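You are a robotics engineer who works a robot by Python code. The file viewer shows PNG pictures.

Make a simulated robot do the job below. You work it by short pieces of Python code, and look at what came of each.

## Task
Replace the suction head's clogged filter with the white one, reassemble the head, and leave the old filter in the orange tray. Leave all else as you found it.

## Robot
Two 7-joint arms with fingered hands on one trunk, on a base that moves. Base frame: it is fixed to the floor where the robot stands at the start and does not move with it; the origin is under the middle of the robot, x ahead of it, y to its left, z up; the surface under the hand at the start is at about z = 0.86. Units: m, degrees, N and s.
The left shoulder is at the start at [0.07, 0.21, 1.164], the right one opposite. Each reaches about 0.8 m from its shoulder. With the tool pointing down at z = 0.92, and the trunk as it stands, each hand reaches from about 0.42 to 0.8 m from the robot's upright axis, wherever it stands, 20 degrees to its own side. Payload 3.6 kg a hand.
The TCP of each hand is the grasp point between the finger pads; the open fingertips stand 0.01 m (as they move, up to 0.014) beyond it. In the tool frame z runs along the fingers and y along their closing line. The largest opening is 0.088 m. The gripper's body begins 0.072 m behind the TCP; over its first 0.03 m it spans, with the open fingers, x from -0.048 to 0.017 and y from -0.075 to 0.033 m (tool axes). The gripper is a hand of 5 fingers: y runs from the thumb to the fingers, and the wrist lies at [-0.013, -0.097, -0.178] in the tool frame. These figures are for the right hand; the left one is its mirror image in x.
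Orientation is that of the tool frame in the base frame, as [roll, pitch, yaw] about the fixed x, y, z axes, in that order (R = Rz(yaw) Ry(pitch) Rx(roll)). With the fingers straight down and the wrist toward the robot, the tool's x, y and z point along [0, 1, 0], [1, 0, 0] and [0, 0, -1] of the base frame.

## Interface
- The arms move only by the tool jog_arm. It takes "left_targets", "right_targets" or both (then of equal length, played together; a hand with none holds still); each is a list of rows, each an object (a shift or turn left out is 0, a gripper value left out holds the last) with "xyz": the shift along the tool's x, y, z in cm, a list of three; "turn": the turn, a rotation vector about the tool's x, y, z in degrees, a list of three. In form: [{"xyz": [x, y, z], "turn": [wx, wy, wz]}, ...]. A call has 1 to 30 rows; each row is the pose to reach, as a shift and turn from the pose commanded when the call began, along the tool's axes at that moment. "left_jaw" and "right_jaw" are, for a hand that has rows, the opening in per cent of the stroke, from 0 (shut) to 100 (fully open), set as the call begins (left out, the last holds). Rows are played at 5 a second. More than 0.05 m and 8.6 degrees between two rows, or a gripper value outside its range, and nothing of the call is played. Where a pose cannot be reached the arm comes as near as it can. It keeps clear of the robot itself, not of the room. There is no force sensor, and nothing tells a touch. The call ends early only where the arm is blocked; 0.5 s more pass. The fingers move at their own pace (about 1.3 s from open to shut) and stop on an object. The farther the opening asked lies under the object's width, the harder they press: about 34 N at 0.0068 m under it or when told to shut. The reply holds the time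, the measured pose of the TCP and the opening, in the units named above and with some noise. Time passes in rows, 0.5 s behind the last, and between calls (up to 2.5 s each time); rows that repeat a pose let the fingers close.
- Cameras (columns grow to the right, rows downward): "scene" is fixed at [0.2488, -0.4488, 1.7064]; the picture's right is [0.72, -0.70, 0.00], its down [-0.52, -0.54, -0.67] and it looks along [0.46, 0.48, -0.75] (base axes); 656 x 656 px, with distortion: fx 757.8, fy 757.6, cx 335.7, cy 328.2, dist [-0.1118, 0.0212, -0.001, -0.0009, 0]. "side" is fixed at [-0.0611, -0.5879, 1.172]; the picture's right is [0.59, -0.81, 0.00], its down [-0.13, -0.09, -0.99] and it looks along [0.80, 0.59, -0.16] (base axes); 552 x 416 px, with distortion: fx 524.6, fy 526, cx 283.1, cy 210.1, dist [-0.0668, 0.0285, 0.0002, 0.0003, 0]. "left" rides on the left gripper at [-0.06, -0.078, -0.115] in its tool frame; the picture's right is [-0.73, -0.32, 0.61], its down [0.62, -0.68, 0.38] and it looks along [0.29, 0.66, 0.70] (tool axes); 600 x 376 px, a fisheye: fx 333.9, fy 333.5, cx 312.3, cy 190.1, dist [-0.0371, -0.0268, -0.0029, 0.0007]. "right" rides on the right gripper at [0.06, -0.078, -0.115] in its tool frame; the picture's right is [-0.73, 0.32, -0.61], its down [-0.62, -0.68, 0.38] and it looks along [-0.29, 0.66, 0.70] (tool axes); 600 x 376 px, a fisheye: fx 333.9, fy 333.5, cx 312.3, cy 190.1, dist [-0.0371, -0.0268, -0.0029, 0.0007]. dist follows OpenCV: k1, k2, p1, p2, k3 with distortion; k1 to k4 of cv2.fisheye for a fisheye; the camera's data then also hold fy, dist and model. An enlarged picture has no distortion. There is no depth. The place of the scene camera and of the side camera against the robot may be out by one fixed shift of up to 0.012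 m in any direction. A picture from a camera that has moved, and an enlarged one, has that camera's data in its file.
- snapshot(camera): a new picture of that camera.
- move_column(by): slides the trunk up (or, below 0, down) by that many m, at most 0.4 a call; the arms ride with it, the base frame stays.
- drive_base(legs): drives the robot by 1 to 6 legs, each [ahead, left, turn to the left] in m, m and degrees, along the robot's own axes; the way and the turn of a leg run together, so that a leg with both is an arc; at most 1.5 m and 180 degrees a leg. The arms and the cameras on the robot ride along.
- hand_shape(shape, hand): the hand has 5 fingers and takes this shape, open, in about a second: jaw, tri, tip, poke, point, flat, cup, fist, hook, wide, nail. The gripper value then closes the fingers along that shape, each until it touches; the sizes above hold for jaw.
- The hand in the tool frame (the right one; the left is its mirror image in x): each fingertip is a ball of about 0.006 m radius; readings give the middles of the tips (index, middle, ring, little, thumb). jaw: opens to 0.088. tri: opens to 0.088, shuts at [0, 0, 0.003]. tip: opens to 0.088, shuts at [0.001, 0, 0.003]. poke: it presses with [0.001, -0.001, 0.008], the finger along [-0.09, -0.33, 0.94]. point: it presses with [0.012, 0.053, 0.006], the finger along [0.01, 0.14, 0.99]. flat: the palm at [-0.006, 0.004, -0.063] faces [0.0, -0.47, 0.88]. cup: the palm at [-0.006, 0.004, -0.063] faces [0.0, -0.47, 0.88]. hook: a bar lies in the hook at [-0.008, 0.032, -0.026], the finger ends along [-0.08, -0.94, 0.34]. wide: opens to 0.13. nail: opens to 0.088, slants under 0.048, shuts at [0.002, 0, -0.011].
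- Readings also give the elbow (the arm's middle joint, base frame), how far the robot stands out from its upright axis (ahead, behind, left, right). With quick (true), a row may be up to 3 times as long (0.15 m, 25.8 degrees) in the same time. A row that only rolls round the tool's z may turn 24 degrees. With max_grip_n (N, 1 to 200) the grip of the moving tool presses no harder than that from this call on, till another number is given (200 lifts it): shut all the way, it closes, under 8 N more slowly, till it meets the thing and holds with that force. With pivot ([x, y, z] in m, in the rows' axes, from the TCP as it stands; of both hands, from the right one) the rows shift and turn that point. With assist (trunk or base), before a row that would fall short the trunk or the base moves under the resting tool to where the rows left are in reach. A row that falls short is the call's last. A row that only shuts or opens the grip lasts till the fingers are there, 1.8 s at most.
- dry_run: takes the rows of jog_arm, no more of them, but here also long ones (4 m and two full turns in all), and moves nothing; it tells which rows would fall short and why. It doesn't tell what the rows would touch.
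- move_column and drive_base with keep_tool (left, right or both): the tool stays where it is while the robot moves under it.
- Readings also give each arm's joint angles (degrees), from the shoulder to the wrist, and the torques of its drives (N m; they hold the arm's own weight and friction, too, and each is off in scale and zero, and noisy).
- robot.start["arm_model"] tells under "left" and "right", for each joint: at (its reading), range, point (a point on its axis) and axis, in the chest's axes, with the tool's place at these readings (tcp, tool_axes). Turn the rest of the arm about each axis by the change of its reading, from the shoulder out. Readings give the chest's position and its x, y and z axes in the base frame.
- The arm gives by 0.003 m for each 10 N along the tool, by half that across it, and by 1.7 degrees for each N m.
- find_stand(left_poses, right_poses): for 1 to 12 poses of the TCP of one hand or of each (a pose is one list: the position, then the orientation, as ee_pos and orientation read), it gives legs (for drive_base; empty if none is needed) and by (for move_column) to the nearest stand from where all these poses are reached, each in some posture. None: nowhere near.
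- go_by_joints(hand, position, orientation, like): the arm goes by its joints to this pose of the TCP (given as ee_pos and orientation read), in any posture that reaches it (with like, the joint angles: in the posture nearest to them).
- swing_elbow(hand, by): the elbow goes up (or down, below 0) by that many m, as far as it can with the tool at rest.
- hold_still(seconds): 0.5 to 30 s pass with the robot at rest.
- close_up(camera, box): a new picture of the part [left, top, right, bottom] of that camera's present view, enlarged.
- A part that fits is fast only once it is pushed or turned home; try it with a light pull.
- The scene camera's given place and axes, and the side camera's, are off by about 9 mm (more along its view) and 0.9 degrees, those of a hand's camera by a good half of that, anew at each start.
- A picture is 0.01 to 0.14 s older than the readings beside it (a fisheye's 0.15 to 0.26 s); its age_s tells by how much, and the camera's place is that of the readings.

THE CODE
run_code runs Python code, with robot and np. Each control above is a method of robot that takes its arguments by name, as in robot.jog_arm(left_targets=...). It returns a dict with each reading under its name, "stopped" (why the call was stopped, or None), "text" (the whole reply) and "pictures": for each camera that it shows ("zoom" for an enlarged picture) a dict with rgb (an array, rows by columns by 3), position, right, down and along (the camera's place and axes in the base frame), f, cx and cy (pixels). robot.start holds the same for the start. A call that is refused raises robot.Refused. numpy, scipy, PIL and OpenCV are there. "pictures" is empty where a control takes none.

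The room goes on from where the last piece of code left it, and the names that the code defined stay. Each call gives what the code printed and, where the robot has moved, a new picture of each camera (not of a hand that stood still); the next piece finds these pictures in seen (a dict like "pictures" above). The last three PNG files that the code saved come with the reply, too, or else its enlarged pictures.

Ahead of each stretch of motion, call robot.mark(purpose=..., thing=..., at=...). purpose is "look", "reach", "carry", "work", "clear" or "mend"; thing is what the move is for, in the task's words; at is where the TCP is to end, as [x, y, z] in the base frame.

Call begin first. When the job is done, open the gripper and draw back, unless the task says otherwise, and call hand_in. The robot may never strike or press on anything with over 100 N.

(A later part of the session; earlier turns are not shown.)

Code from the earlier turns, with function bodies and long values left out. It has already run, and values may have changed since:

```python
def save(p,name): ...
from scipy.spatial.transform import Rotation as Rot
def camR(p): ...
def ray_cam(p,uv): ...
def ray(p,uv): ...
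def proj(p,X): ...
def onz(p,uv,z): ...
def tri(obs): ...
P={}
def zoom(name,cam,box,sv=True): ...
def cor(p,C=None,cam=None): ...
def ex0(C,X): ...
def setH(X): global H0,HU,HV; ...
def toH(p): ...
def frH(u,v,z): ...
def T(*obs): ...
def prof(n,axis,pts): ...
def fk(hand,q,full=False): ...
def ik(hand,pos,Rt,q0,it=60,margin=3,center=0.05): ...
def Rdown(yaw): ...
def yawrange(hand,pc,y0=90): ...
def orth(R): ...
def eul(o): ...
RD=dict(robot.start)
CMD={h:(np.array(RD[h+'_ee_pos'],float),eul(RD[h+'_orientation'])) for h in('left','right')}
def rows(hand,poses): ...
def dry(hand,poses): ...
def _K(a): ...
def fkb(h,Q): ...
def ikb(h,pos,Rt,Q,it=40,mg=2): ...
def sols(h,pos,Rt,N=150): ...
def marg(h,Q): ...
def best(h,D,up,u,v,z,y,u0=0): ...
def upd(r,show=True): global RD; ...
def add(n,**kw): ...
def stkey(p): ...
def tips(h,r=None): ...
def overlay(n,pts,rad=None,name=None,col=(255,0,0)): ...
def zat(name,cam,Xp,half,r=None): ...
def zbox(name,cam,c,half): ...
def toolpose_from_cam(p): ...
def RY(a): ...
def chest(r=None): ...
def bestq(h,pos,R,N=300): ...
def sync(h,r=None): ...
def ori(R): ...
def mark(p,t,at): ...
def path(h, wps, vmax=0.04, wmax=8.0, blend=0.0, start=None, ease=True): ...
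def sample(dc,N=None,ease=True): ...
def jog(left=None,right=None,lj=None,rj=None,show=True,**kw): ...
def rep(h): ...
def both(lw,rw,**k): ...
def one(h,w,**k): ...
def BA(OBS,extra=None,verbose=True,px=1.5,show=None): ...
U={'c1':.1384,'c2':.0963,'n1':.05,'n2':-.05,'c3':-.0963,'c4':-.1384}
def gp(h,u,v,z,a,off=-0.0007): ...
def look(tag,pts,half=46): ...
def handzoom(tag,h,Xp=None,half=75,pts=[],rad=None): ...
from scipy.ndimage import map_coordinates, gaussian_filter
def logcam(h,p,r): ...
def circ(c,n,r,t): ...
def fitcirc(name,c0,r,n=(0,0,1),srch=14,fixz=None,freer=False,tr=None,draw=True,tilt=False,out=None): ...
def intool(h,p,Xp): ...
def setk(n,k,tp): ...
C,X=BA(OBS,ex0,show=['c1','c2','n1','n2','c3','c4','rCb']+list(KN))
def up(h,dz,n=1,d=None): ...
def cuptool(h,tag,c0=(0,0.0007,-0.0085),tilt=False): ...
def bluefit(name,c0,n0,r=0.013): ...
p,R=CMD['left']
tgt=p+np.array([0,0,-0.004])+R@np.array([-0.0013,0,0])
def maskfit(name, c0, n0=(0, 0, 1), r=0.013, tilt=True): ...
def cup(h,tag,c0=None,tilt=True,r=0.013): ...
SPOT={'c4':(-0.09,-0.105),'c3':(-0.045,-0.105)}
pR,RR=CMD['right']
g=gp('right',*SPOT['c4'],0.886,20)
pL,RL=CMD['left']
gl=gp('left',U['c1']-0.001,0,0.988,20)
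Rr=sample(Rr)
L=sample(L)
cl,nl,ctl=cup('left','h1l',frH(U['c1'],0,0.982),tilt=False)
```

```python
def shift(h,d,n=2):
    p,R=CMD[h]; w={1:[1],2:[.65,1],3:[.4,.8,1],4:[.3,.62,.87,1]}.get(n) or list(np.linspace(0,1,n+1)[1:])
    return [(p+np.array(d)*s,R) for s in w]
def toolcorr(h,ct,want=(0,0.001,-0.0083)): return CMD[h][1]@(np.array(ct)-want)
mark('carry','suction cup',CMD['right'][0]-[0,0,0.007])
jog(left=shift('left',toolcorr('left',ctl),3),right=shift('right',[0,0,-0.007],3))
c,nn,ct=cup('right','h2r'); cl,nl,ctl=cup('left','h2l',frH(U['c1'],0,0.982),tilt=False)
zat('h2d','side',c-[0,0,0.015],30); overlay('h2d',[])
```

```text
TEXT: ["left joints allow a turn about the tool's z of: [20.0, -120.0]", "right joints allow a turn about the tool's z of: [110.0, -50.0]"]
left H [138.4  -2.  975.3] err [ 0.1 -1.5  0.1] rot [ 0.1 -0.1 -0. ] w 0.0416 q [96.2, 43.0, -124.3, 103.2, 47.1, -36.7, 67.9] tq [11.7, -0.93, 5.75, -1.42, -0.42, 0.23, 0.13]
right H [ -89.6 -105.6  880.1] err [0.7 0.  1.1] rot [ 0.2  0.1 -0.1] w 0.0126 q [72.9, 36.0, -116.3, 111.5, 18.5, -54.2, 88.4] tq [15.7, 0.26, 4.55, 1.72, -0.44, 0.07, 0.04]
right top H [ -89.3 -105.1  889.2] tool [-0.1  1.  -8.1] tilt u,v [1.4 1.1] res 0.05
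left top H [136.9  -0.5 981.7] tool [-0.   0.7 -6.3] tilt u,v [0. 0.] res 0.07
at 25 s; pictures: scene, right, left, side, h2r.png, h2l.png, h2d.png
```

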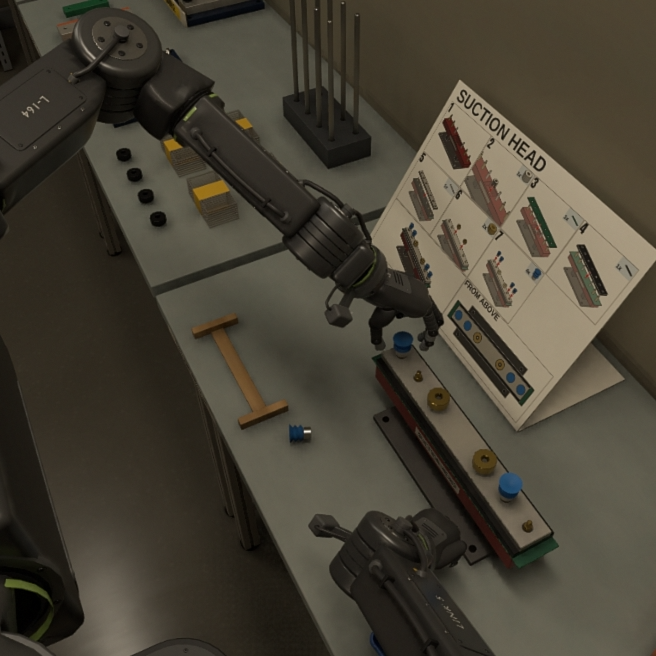

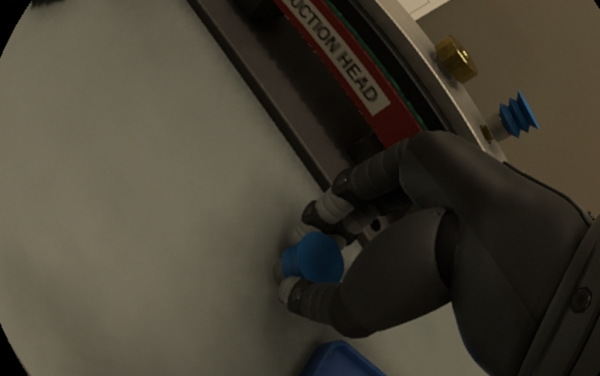

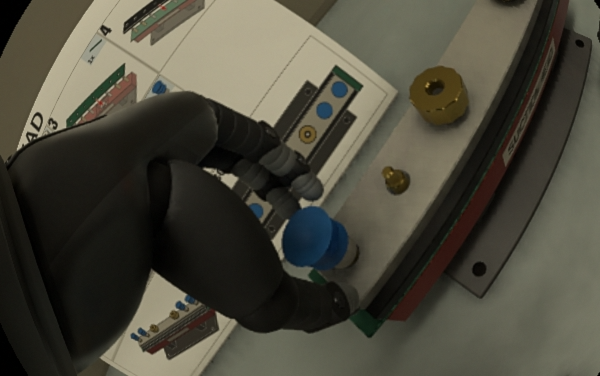

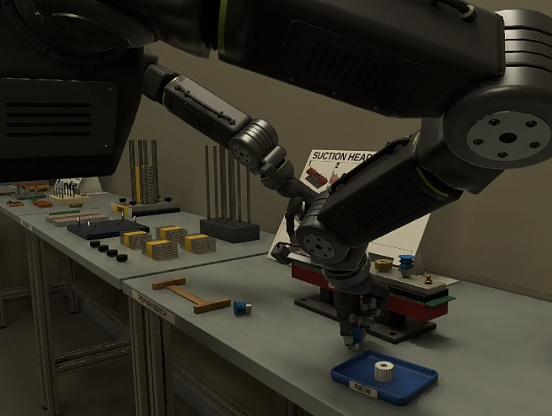

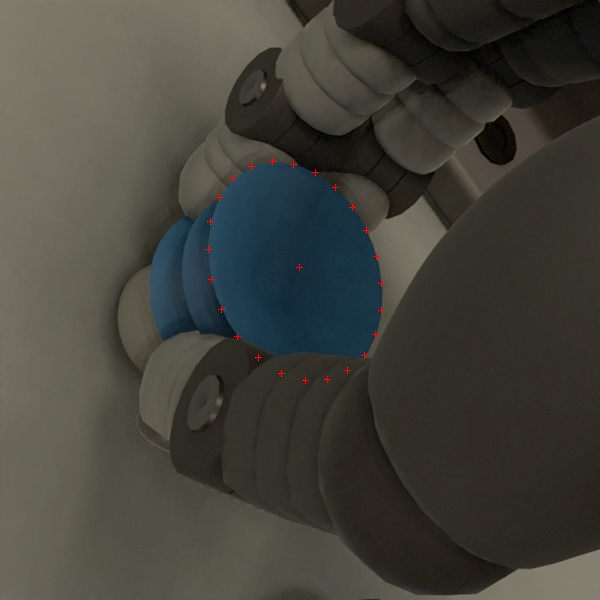

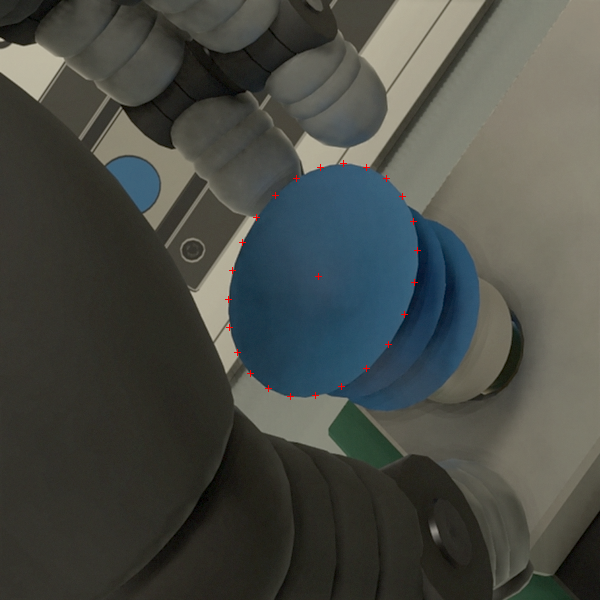

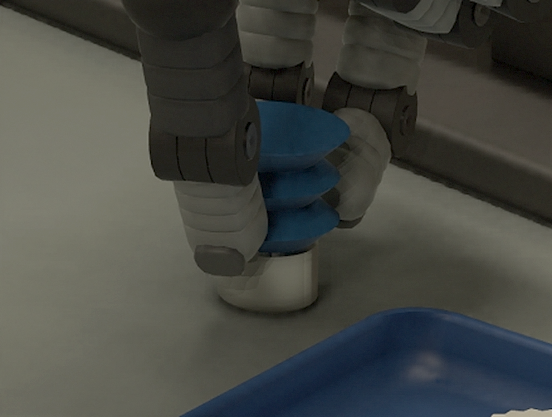

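```python
mark('reach','suction cup',CMD['left'][0]-[0,0,0.0016])
jog(left=shift('left',[0,0,-0.0016],1),right=shift('right',[0,0,-0.001],1),show=False)
mark('clear','suction cup',CMD['right'][0])
jog(left=up('left',0),right=up('right',0),lj=0,rj=46,max_grip_n=12)
print(RD['left_fingertips'],RD['right_fingertips'])
c,nn,ct=cup('right','h3r',tilt=False); cl,nl,ctl=cup('left','h3l',frH(U['c1'],0,0.982),tilt=False)
PUT={'c4':dict(top=c,cmd=CMD['right'],ct=ct)}
```

```text
TEXT: ["left joints allow a turn about the tool's z of: [20.0, -120.0]", "right joints allow a turn about the tool's z of: [110.0, -50.0]"]
TEXT: ["left joints allow a turn about the tool's z of: [20.0, -120.0]", "right joints allow a turn about the tool's z of: [110.0, -50.0]"]
left H [138.3  -1.6 972.9] err [ 0.1 -1.  -0.7] rot [-0. -0. -0.] w 0.0151 q [95.8, 43.1, -124.2, 103.0, 46.7, -36.5, 68.1] tq [11.72, 0.04, 5.41, -1.27, -0.34, 0.09, 0.05]
right H [ -90.7 -105.3  877.3] err [-0.5  0.4 -0.7] rot [ 0.2  0.1 -0.1] w 0.0392 q [72.8, 36.0, -116.3, 111.3, 18.4, -54.1, 88.4] tq [14.75, 0.85, 4.7, 1.74, -0.36, -0.01, -0.01]
[[-0.0078, 0.0126, 0.004], [0.0078, 0.0124, 0.0034], [0.021, -0.0061, -0.0519], [0.0308, -0.0077, -0.0575], [0.0012, -0.0154, 0.002]] [[0.0078, 0.0257, 0.004], [-0.0077, 0.0263, 0.0037], [-0.0206, -0.0065, -0.0469], [-0.031, -0.0074, -0.0517], [0.0002, -0.028, 0.0037]]
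right top H [ -91.  -105.1  889.1] tool [ 0.1 -0.8 -9.4] tilt u,v [0. 0.] res 0.17
left top H [137.3  -0.6 981.4] tool [-0.6  0.2 -9.7] tilt u,v [0. 0.] res 0.22
at 28 s; pictures: scene, right, left, side, h3r.png, h3l.png
```

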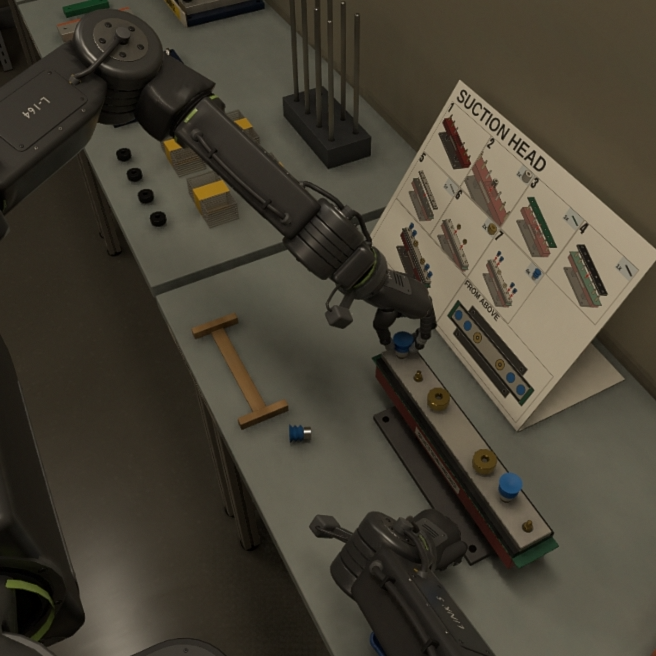

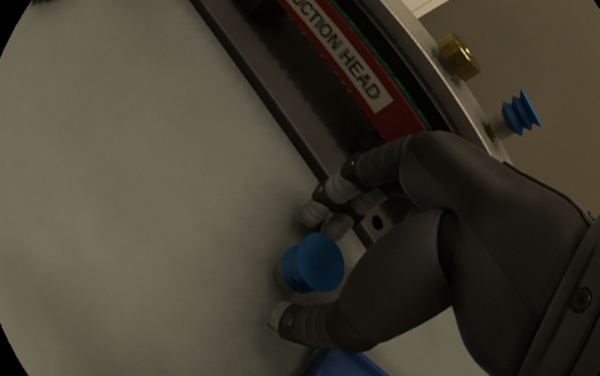

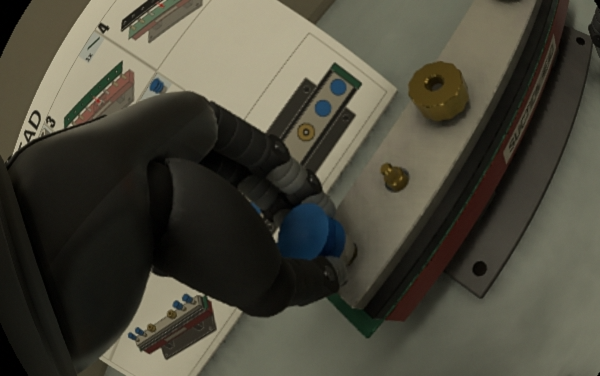

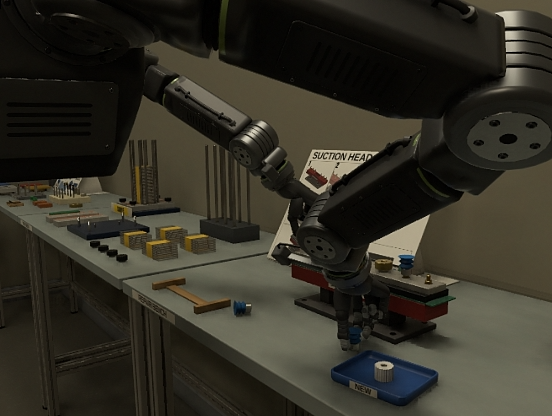

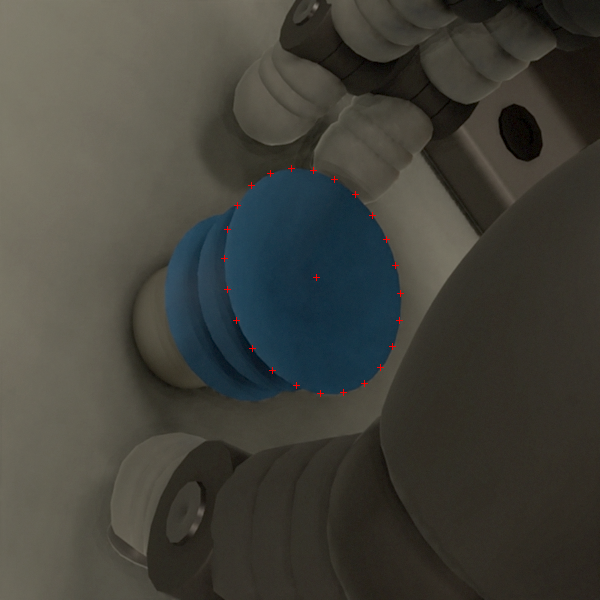

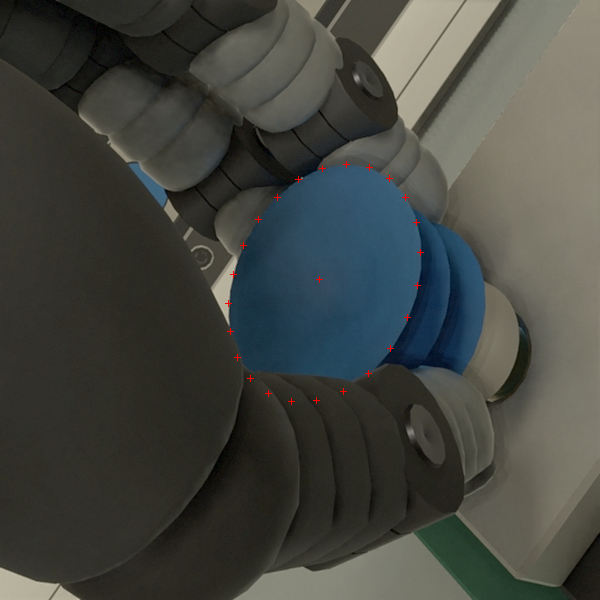

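```python
pR,RR=CMD['right']; g=gp('right',U['c3'],0,0.987,20)
Rr=sample(path('right',[(np.r_[pR[:2],1.012],RR),(g[0]+[0,0,0.025],RR),g],vmax=0.035,blend=[0.06,0.02]))
L=up('left',0.014,len(Rr))
mark('work','suction cups',L[-1][0])
jog(left=L,right=Rr,rj=48)
print(RD['left_fingertips'])
c,nn,ct=cup('right','h4r',frH(U['c3'],0,0.982),tilt=False); cl,nl,ctl=cup('left','h4l')
zat('h4d','side',X['c1'],30); overlay('h4d',[])
```

```text
TEXT: ["left joints allow a turn about the tool's z of: [20.0, -120.0]", "right joints allow a turn about the tool's z of: [110.0, -20.0]"]
left H [139.4  -1.9 986.4] err [ 1.1 -1.3 -1.2] rot [ 0.1 -0.1 -0. ] w 0.0144 q [97.9, 43.7, -124.2, 104.4, 49.1, -37.5, 66.6] tq [12.15, -1.1, 5.58, -1.52, -0.31, 0.28, 0.05]
right H [-98.7   0.3 987.7] err [-2.1  0.9  0.7] rot [ 0.2  0.1 -0.1] w 0.0409 q [89.0, 34.9, -111.8, 101.0, 48.0, -47.2, 67.4] tq [17.15, -0.61, 5.55, 0.23, -0.39, 0.13, 0.06]
[[-0.0078, 0.0123, 0.0045], [0.0081, 0.0118, 0.003], [0.0207, -0.0045, -0.0553], [0.0302, -0.0055, -0.0587], [0.0008, -0.0161, 0.0032]]
right top H [-96.4  -0.4 980.8] tool [1.7 1.3 6.8] tilt u,v [0. 0.] res 0.19
left top H [138.5  -0.1 995.2] tool [ 0.4  1.2 -7.1] tilt u,v [-3.9 -3.7] res 0.29
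at 30 s; pictures: scene, right, left, side, h4r.png, h4l.png, h4d.png
```

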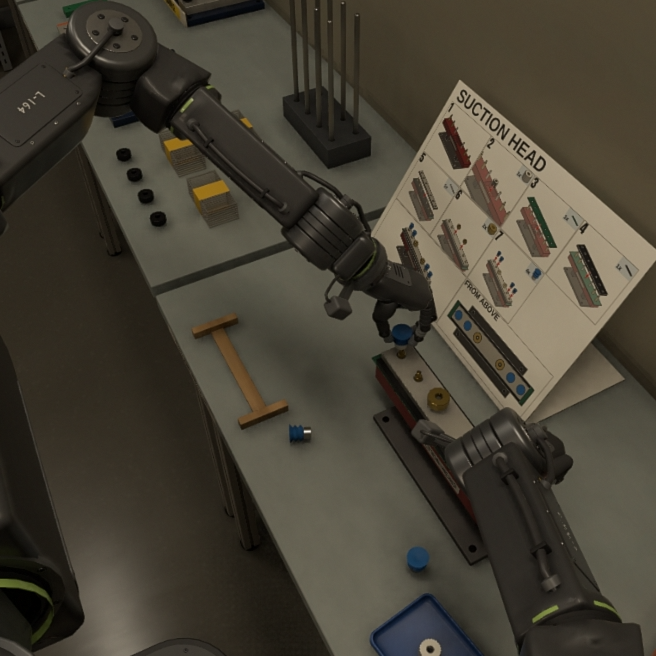

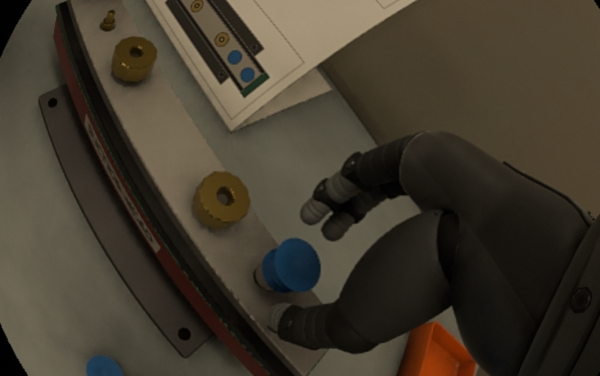

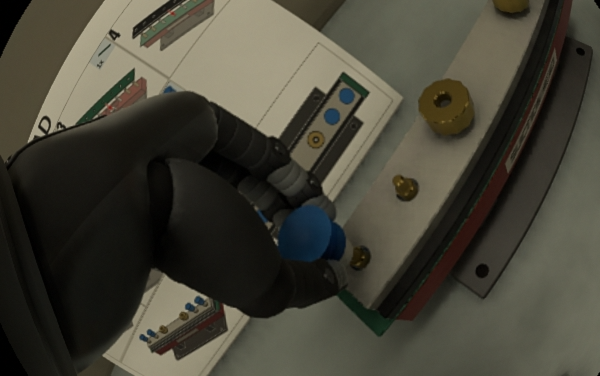

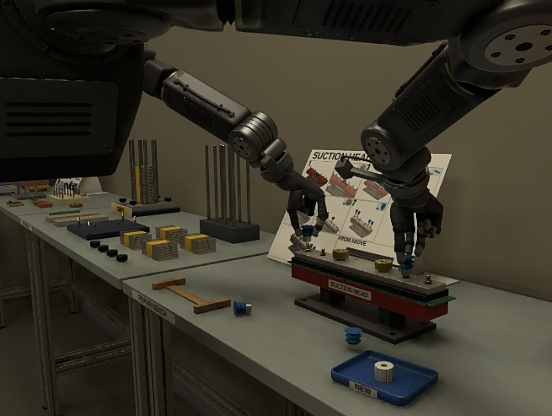

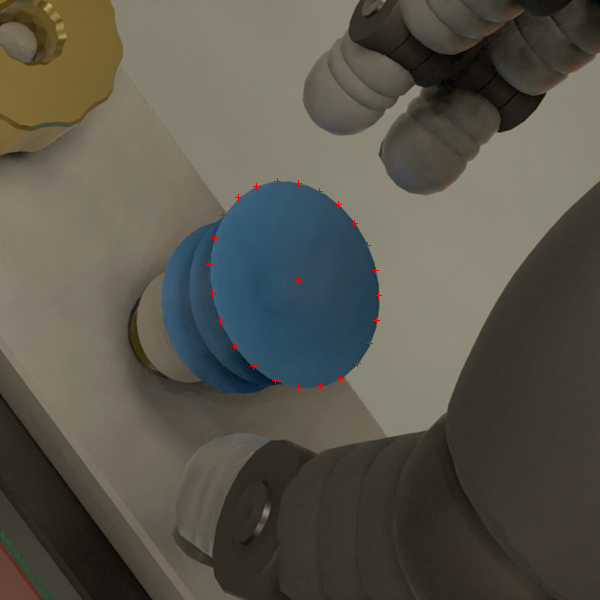

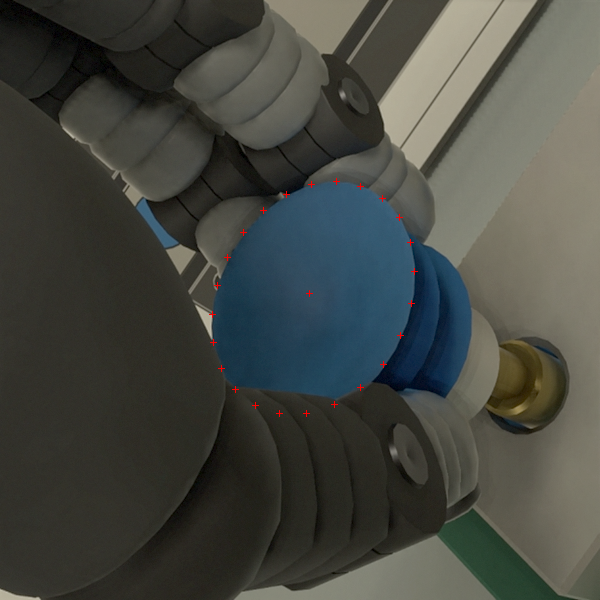

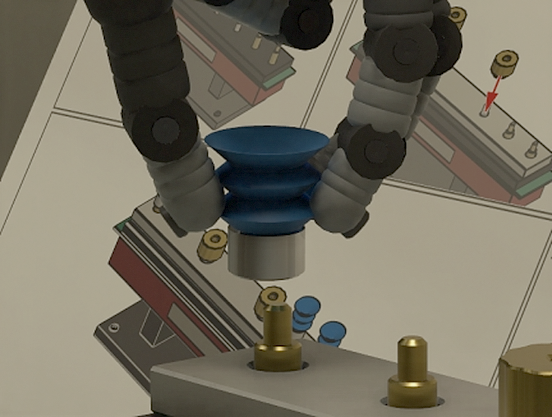

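```python
print('fallen',toH(onz(cor(P['f1s']),(268,322),0.8726)),toH(onz(cor(P['f1s']),(396,317),0.871)))
SPOT['c1']=(0.095,-0.098)
pL,RL=CMD['left']; g=gp('left',*SPOT['c1'],0.885,20)
L=sample(path('left',[(pL+[0,0,0.012],RL),(g[0]+[0,0,0.115],RL),g],vmax=0.03,blend=[0.01,0.05]))
d=toolcorr('right',ct); Rr=sample(path('right',[(CMD['right'][0]+d*[1,1,0.3],CMD['right'][1]),(CMD['right'][0]+d,CMD['right'][1])],blend=0.002),len(L)-2)
mark('carry','suction cup',g[0])
jog(left=L,right=Rr)
c,nn,ct=cup('right','h5r',frH(U['c3'],0,0.982),tilt=False); cl,nl,ctl=cup('left','h5l')
```

```text
fallen [ 0.1407 -0.1629  0.8726] [ 0.1299 -0.1365  0.871 ]
TEXT: ["left joints allow a turn about the tool's z of: [50.0, -100.0]", "right joints allow a turn about the tool's z of: [110.0, -20.0]"]
left H [ 94.  -99.8 883.8] err [-1.3 -1.1 -1.2] rot [-0. -0. -0.] w 0.0135 q [79.1, 40.5, -123.2, 113.3, 17.5, -49.4, 91.5] tq [9.93, 0.43, 4.9, 0.3, -0.51, 0.0, 0.12]
right H [-95.6   0.4 971.8] err [-0.8  1.4 -0.1] rot [ 0.2  0.1 -0.1] w 0.0409 q [86.9, 34.0, -111.8, 99.8, 45.6, -46.7, 68.5] tq [17.69, -0.16, 5.41, 0.53, -0.3, 0.13, -0.04]
right top H [-96.8   0.8 981.8] tool [-1.1  0.8 -9.7] tilt u,v [0. 0.] res 0.13
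left top H [ 92.9 -97.8 893.3] tool [-0.1  1.4 -7.9] tilt u,v [-2.9 -1.8] res 0.2
at 32 s; pictures: scene, right, left, side, h5r.png, h5l.png
```

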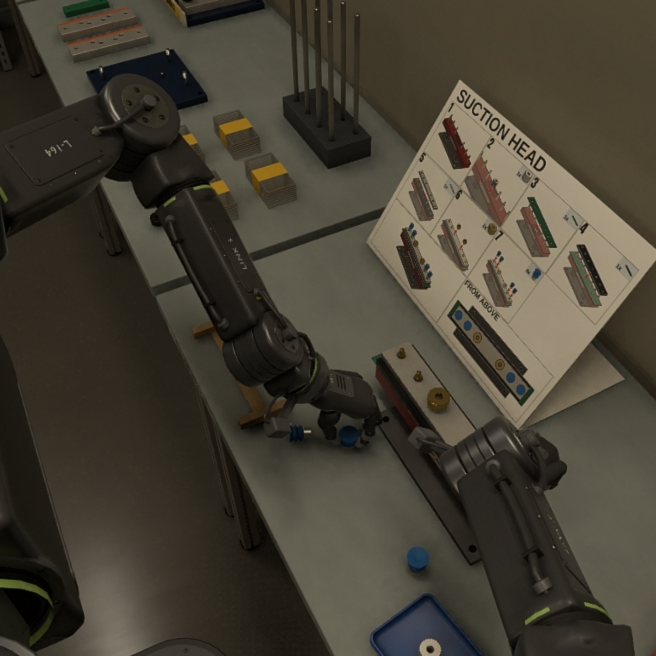

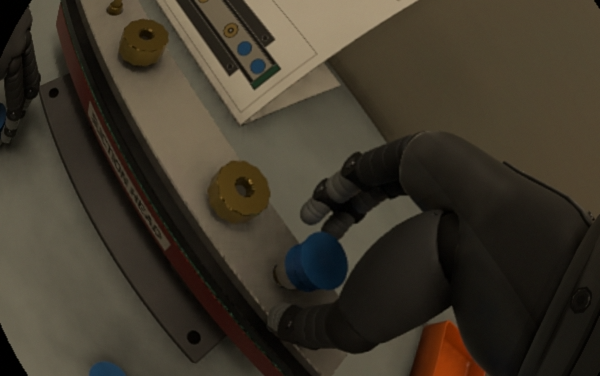

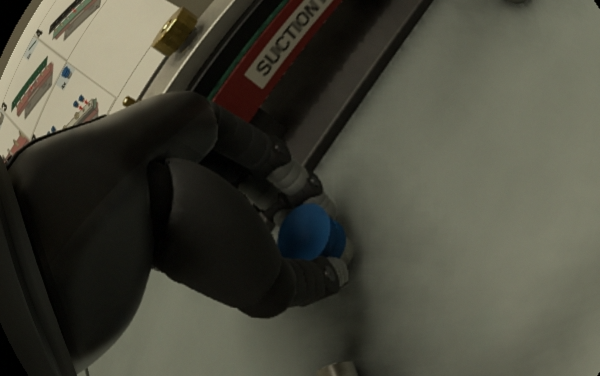

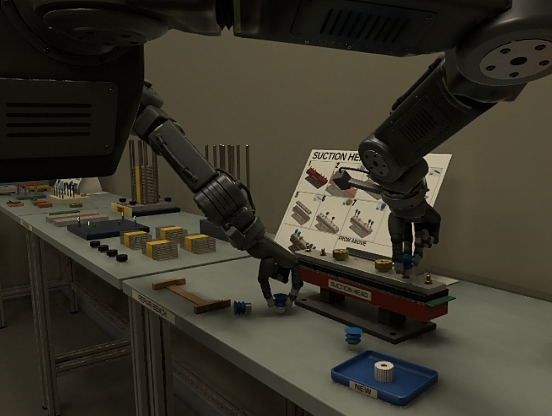

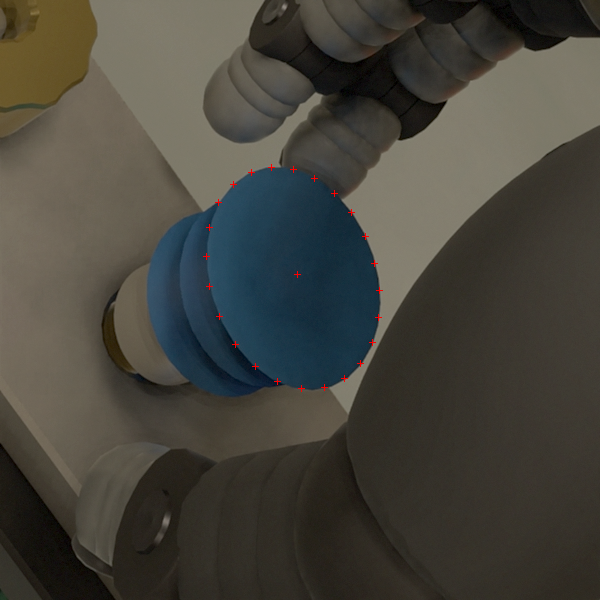

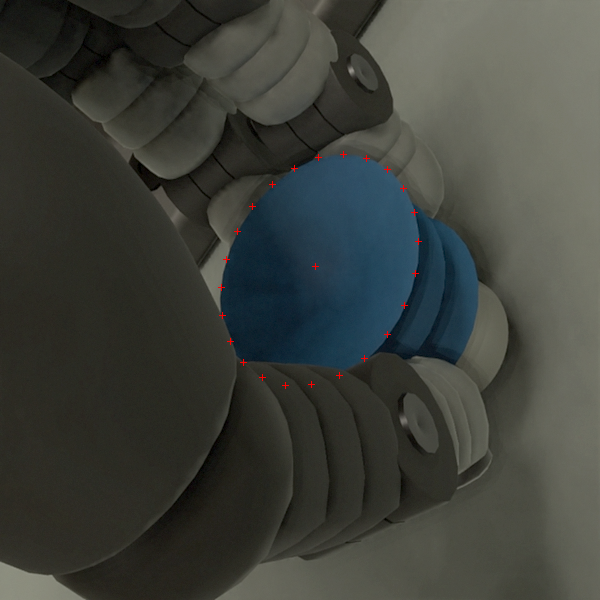

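```python
c,nn,ct=cup('right','h6r',frH(U['c3'],0,0.982),tilt=False); cl,nl,ctl=cup('left','h6l')
for n in('h5r','h6r','h5l','h6l'): print(n,P[n]['position'],P[n]['age_s'],toH(toolpose_from_cam(P[n])[0])*1000)
print(toH(CMD['right'][0])*1000,toH(CMD['left'][0])*1000)
```

```text
right top H [-96.8   0.8 981.8] tool [-1.1  0.8 -9.8] tilt u,v [0. 0.] res 0.13
left top H [ 92.9 -98.1 893.7] tool [-0.3  1.1 -8.2] tilt u,v [-2.7 -1.6] res 0.19
h5r [ 0.6006 -0.2143  1.0871] 0.241 [-96.0471  -0.4267 972.0496]
h6r [ 0.6006 -0.2143  1.0871] 0.241 [-96.0471  -0.4267 972.0496]
h5l [ 0.5415 -0.0614  1.0001] 0.199 [ 93.5424 -99.0722 885.4315]
h6l [ 0.5415 -0.0614  1.0001] 0.199 [ 93.5424 -99.0722 885.4315]
[-94.813   -0.9927 971.9403] [ 95.2394 -98.6578 885.    ]
at 32 s; pictures: h6r.png, h6l.png
```

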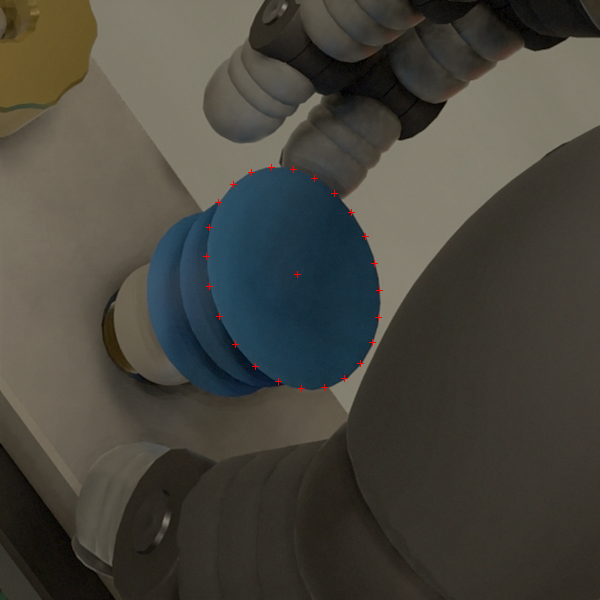

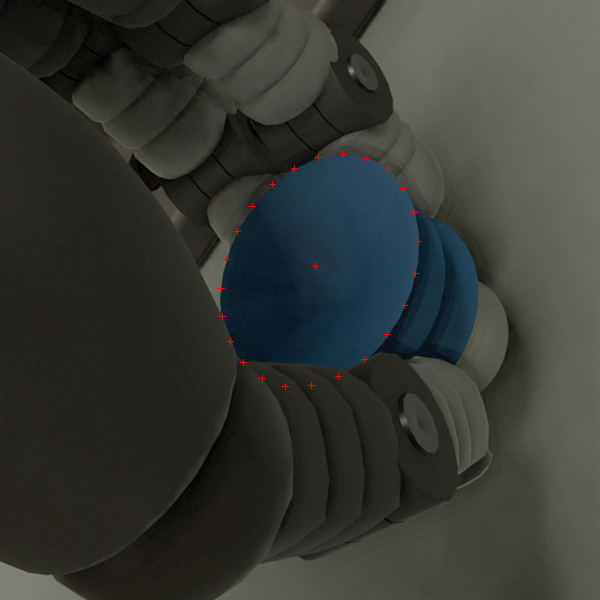

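```python
def sample(dc,N=None,ease=True,soft=True):
    dense,c=dc; need=int(np.ceil(c[-1]+(1.0 if ease else 0)-1e-6))+(1 if soft else 0); N=max(N or 0,need,1)
    w=np.ones(N)
    if ease and N>3: w[0]=0.6; w[-1]=0.4
    if soft and N>1:
        w[-1]=0.01
        if N>2: w[-2]=0.4
    t=np.cumsum(w)/w.sum()*c[-1]; out=[]
    for x in t:
        i=min(max(np.searchsorted(c,x),1),len(c)-1); s=np.clip((x-c[i-1])/(c[i]-c[i-1]),0,1); (a,Ra),(b,Rb)=dense[i-1],dense[i]
        out.append((a+(b-a)*s,Ra@Rot.from_rotvec(Rot.from_matrix(Ra.T@Rb).as_rotvec()*s).as_matrix()))
    return out
def shift(h,d,n=2):
    p,R=CMD[h]; w={1:[1],2:[.97,1],3:[.6,.98,1],4:[.4,.78,.99,1]}.get(n) or list(np.linspace(0,.99,n)[1:])+[1]
    return [(p+np.array(d)*s,R) for s in w]
mark('carry','suction cup',CMD['left'][0]-[0,0,0.0052])
jog(left=shift('left',[0,0,-0.0052],3),right=shift('right',toolcorr('right',ct),3))
c,nn,ct=cup('right','h7r',frH(U['c3'],0,0.982),tilt=False); cl,nl,ctl=cup('left','h7l')
zat('h7d','side',cl-[0,0,0.015],30); overlay('h7d',[])
```

```text
TEXT: ["left joints allow a turn about the tool's z of: [50.0, -100.0]", "right joints allow a turn about the tool's z of: [110.0, -20.0]"]
left H [ 95.8 -99.9 880. ] err [ 0.6 -1.2  0.2] rot [ 0.1 -0.1 -0. ] w 0.0146 q [78.3, 40.4, -123.1, 112.5, 16.8, -49.0, 91.7] tq [9.99, 0.22, 4.73, 0.33, -0.53, 0.08, 0.09]
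right H [-95.8  -0.3 973. ] err [ 0.1  0.5 -0.4] rot [ 0.2  0.1 -0.1] w 0.0409 q [87.1, 34.1, -111.7, 100.0, 45.8, -46.8, 68.4] tq [18.4, 0.2, 5.12, 0.35, -0.35, 0.09, -0.01]
right top H [-96.4   0.6 981.9] tool [-0.9  1.2 -8.7] tilt u,v [0. 0.] res 0.08
left top H [ 93.5 -96.7 887.8] tool [ 0.1  1.3 -7.8] tilt u,v [-2.3 -1.2] res 0.27
at 33 s; pictures: scene, left, side, h7r.png, h7l.png, h7d.png
```

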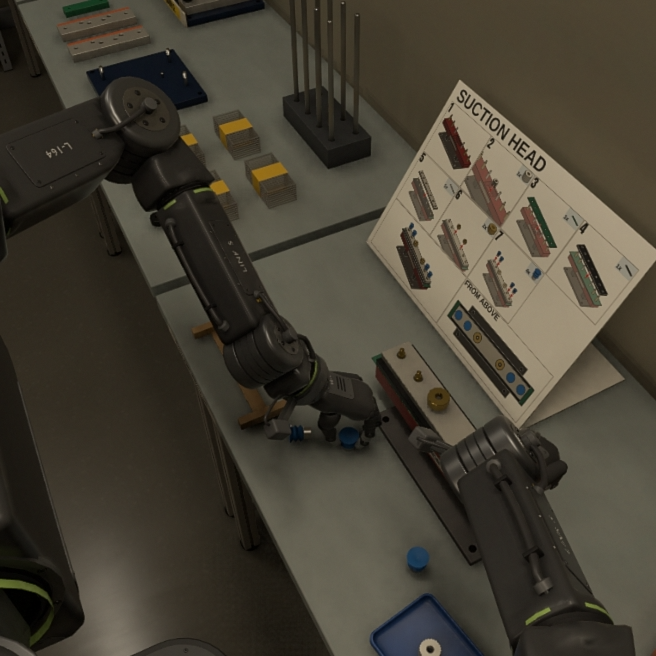

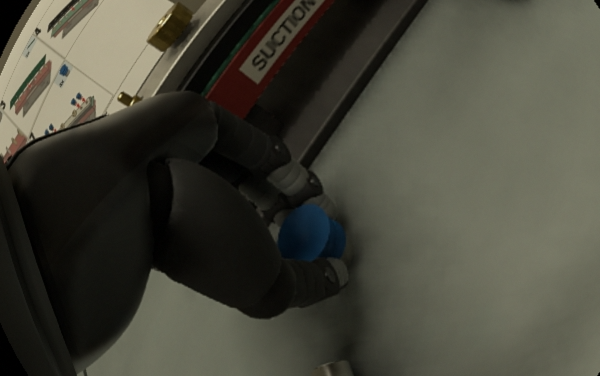

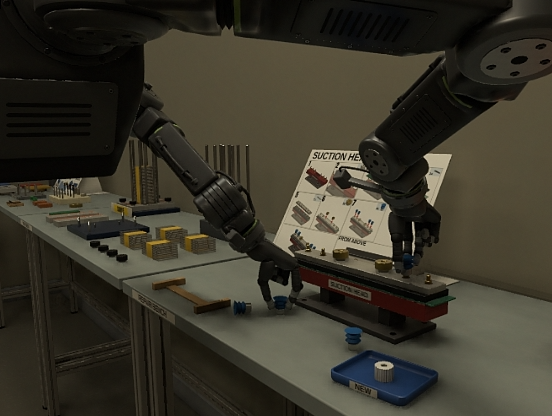

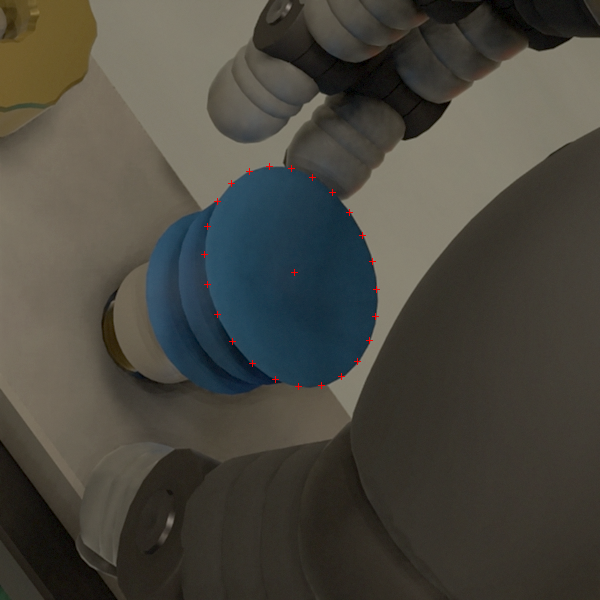

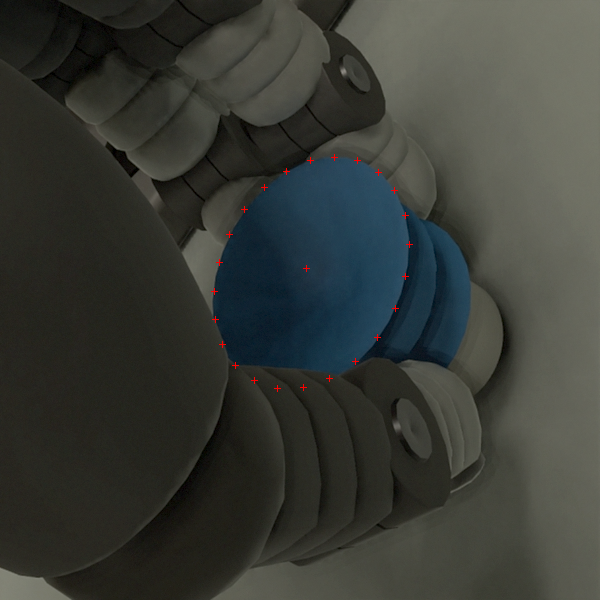

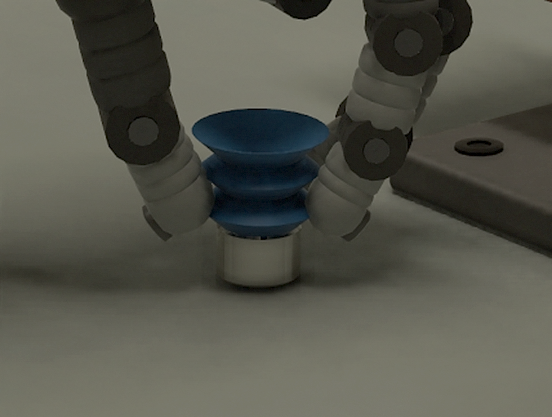

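```python
mark('reach','suction cup',CMD['right'][0])
jog(left=shift('left',[0,0,-0.0003],1)*4,right=shift('right',CMD['right'][1]@np.array([-0.0007,0,0]),1)*4,lj=46,rj=0,max_grip_n=12)
print(RD['right_fingertips'])
c,nn,ct=cup('right','h8r',frH(U['c3'],0,0.982),tilt=False); cl,nl,ctl=cup('left','h8l',tilt=False)
PUT['c1']=dict(top=cl,cmd=CMD['left'],ct=ctl)
```

```text
TEXT: ["left joints allow a turn about the tool's z of: [50.0, -100.0]", "right joints allow a turn about the tool's z of: [110.0, -20.0]"]
left H [  95.8 -100.   879.9] err [ 0.5 -1.3  0.4] rot [-0. -0. -0.] w 0.041 q [78.3, 40.4, -123.1, 112.6, 16.8, -49.1, 91.7] tq [10.34, 0.41, 4.76, 0.53, -0.47, 0.0, 0.1]
right H [-96.8   0.7 973. ] err [-0.2  1.3 -0.4] rot [ 0.2  0.1 -0.1] w 0.0129 q [87.1, 34.2, -111.7, 99.8, 45.9, -46.7, 68.3] tq [17.93, 0.42, 5.33, 0.94, -0.28, -0.04, -0.06]
[[0.0075, 0.0117, 0.0038], [-0.0078, 0.0128, 0.0034], [-0.0209, -0.0052, -0.0541], [-0.03, -0.0055, -0.0577], [0.0003, -0.0167, 0.002]]
right top H [-95.8   1.  982.8] tool [-0.   0.4 -8.4] tilt u,v [0. 0.] res 0.2
left top H [ 94.1 -98.8 889.2] tool [ 0.1 -0.8 -9.2] tilt u,v [0. 0.] res 0.19
at 36 s; pictures: scene, right, left, side, h8r.png, h8l.png
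```

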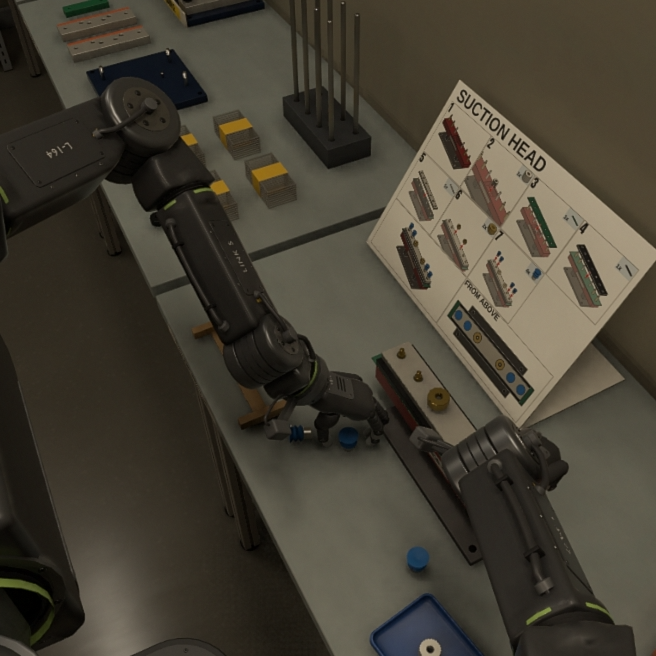

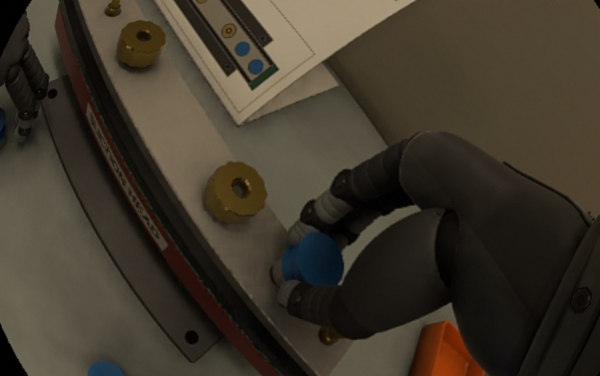

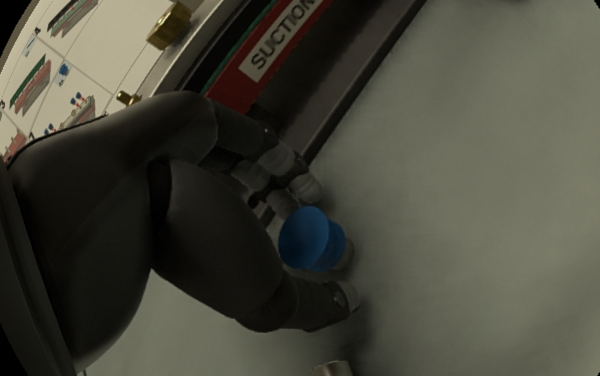

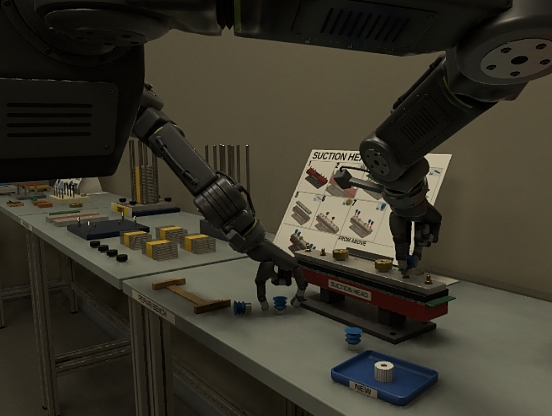

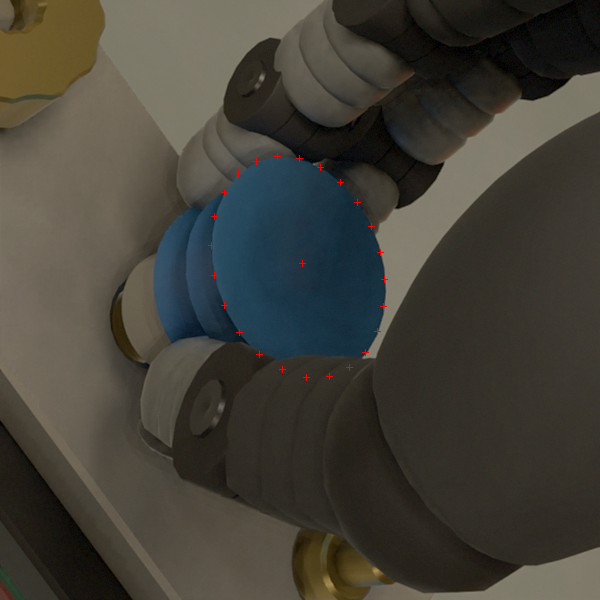

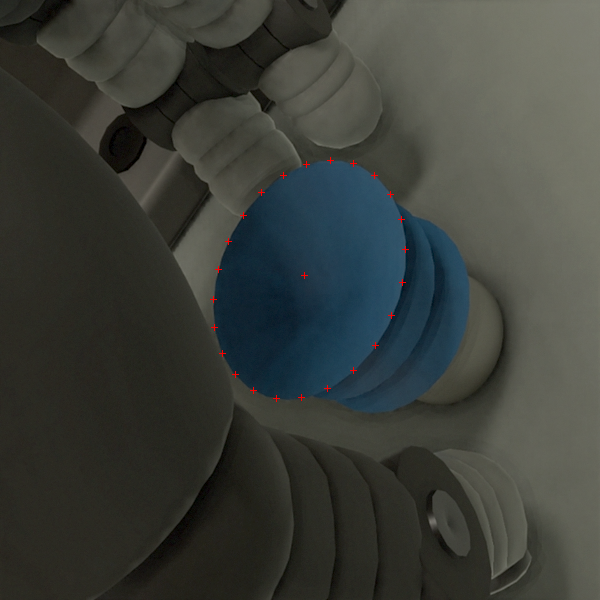

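```python
pR,RR=CMD['right']; g=gp('right',*SPOT['c3'],0.883,20)
pull=[(pR+[0,0,z],RR) for z in(0.002,0.005,0.009,0.015)]
Rr=pull+sample(path('right',[(pR+[0,0,0.03],RR),(g[0]+[0,0,0.12],RR),g],vmax=0.03,blend=[0.012,0.05],start=pull[-1]))
pL,RL=CMD['left']; gl=gp('left',0.16,-0.01,1.0,20)
L=sample(path('left',[(np.r_[pL[:2],1.0],RL),gl],vmax=0.03,blend=0.05))
mark('carry','suction cup',g[0])
jog(left=L,right=Rr)
print(RD['right_fingertips'])
c,nn,ct=cup('right','h9r')
```

```text
TEXT: ["left joints allow a turn about the tool's z of: [20.0, -120.0]", "right joints allow a turn about the tool's z of: [120.0, -60.0]"]
left H [ 160.6  -11.9 1000.4] err [ 0.4 -1.2  0.4] rot [ 0. -0. -0.] w 0.041 q [99.5, 48.8, -123.6, 107.7, 51.0, -38.1, 62.4] tq [11.28, -1.33, 5.63, -1.19, -0.37, 0.25, 0.1]
right H [ -44.  -104.7  884.5] err [1.2 1.  1.5] rot [0.1 0.  0.1] w 0.0128 q [73.0, 28.2, -115.1, 108.9, 21.2, -58.3, 90.1] tq [14.92, 0.6, 4.66, 1.46, -0.4, 0.05, -0.02]
[[0.0088, 0.0105, 0.0037], [-0.0078, 0.0128, 0.0034], [-0.022, -0.0046, -0.0542], [-0.0305, -0.0054, -0.0603], [0.0003, -0.0167, 0.002]]
right top H [ -45.7 -105.3  893.4] tool [-0.7  0.5 -8.7] tilt u,v [1.3 0.1] res 0.19
at 39 s; pictures: scene, right, left, side, h9r.png
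```

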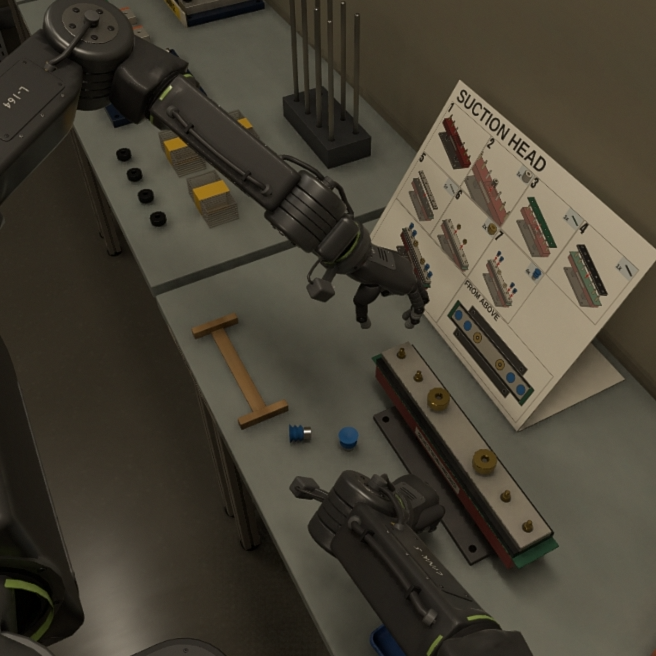

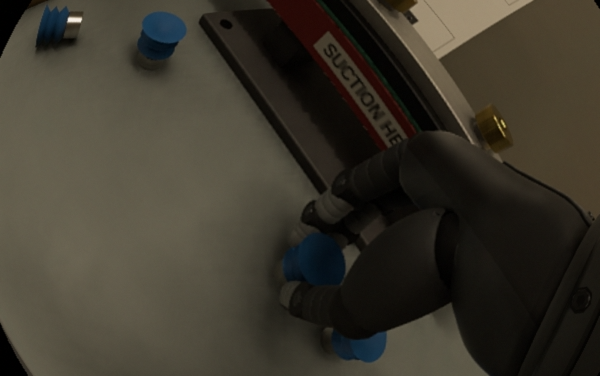

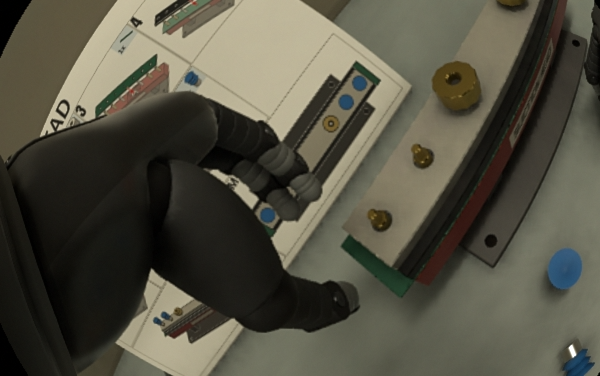

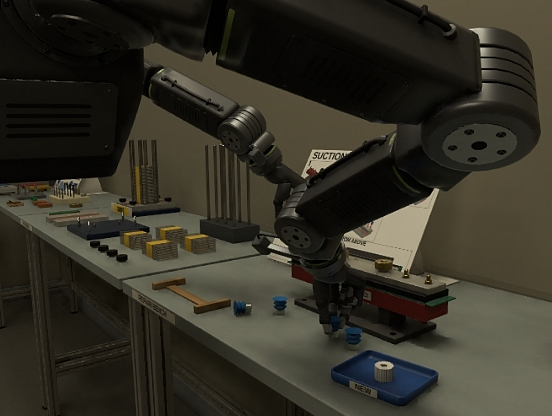

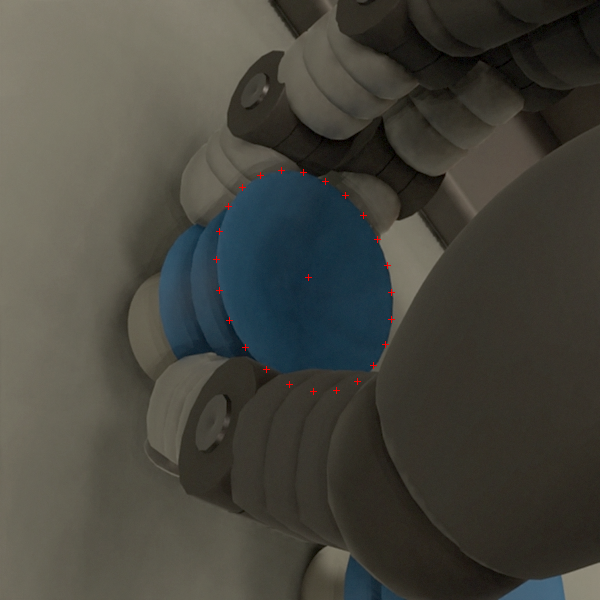

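```python
mark('carry','suction cup',CMD['right'][0]-[0,0,0.0045])
jog(right=shift('right',[0,0,-0.0045],2),show=False)
mark('clear','suction cup',CMD['right'][0])
jog(right=up('right',0),rj=46)
c,nn,ct=cup('right','h10r',tilt=False); PUT['c3']=dict(top=c,cmd=CMD['right'],ct=ct)
ZN=0.963
pR,RR=CMD['right']
for a0 in(-40,-25,-10):
    ps=[(np.r_[pR[:2],1.0],RR),gp('right',U['n2'],0,1.0,a0),gp('right',U['n2'],0,ZN,a0)]+[gp('right',U['n2'],0,ZN,a) for a in range(a0+10,151,10)]
    print(a0,dry('right',ps)['text'].split('\n')[0][:400])
```

```text
TEXT: ["right joints allow a turn about the tool's z of: [120.0, -60.0]"]
TEXT: ["right joints allow a turn about the tool's z of: [120.0, -60.0]"]
right H [ -44.6 -105.6  879.8] err [0.7 0.1 1.3] rot [0.1 0.  0.1] w 0.0408 q [73.0, 27.7, -116.3, 108.0, 20.5, -57.6, 91.3] tq [15.28, 0.28, 4.86, 1.83, -0.41, -0.03, 0.05]
right top H [ -45.9 -105.3  887. ] tool [-0.4  0.  -9. ] tilt u,v [0. 0.] res 0.05
-40 right hand would fall short: row 21, 22 (row 21: joint 5, 6 at its end (1 is at the shoulder); short by 0.002 m and 6.0 degrees; no clear posture reaches the last pose from here; it does with the base 0.1 m ahead and 0.0 to the left; it does with the tool turned by [-22.0, -21.0, 0.0] degrees about the base axes; with assist the robot looks for a place from which the rows are in reach)
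-25 right hand would fall short: row 20 (row 20: joint 5, 6 at its end (1 is at the shoulder); short by 0.002 m and 11.0 degrees; no clear posture reaches the last pose from here; it does with the base 0.1 m ahead and 0.0 to the left; it does with the tool turned by [-2.0, -15.0, 0.0] degrees about the base axes; with assist the robot looks for a place from which the rows are in reach)
-10 right hand would fall short: row 18, 19 (row 18: joint 5, 6 at its end (1 is at the shoulder); short by 0.002 m and 6.0 degrees; no clear posture reaches the last pose from here; it does with the base 0.1 m ahead and 0.0 to the left; it does with the tool turned by [-22.0, -21.0, 0.0] degrees about the base axes; with assist the robot looks for a place from which the rows are in reach)
at 42 s; pictures: scene, right, side, h10r.png
```

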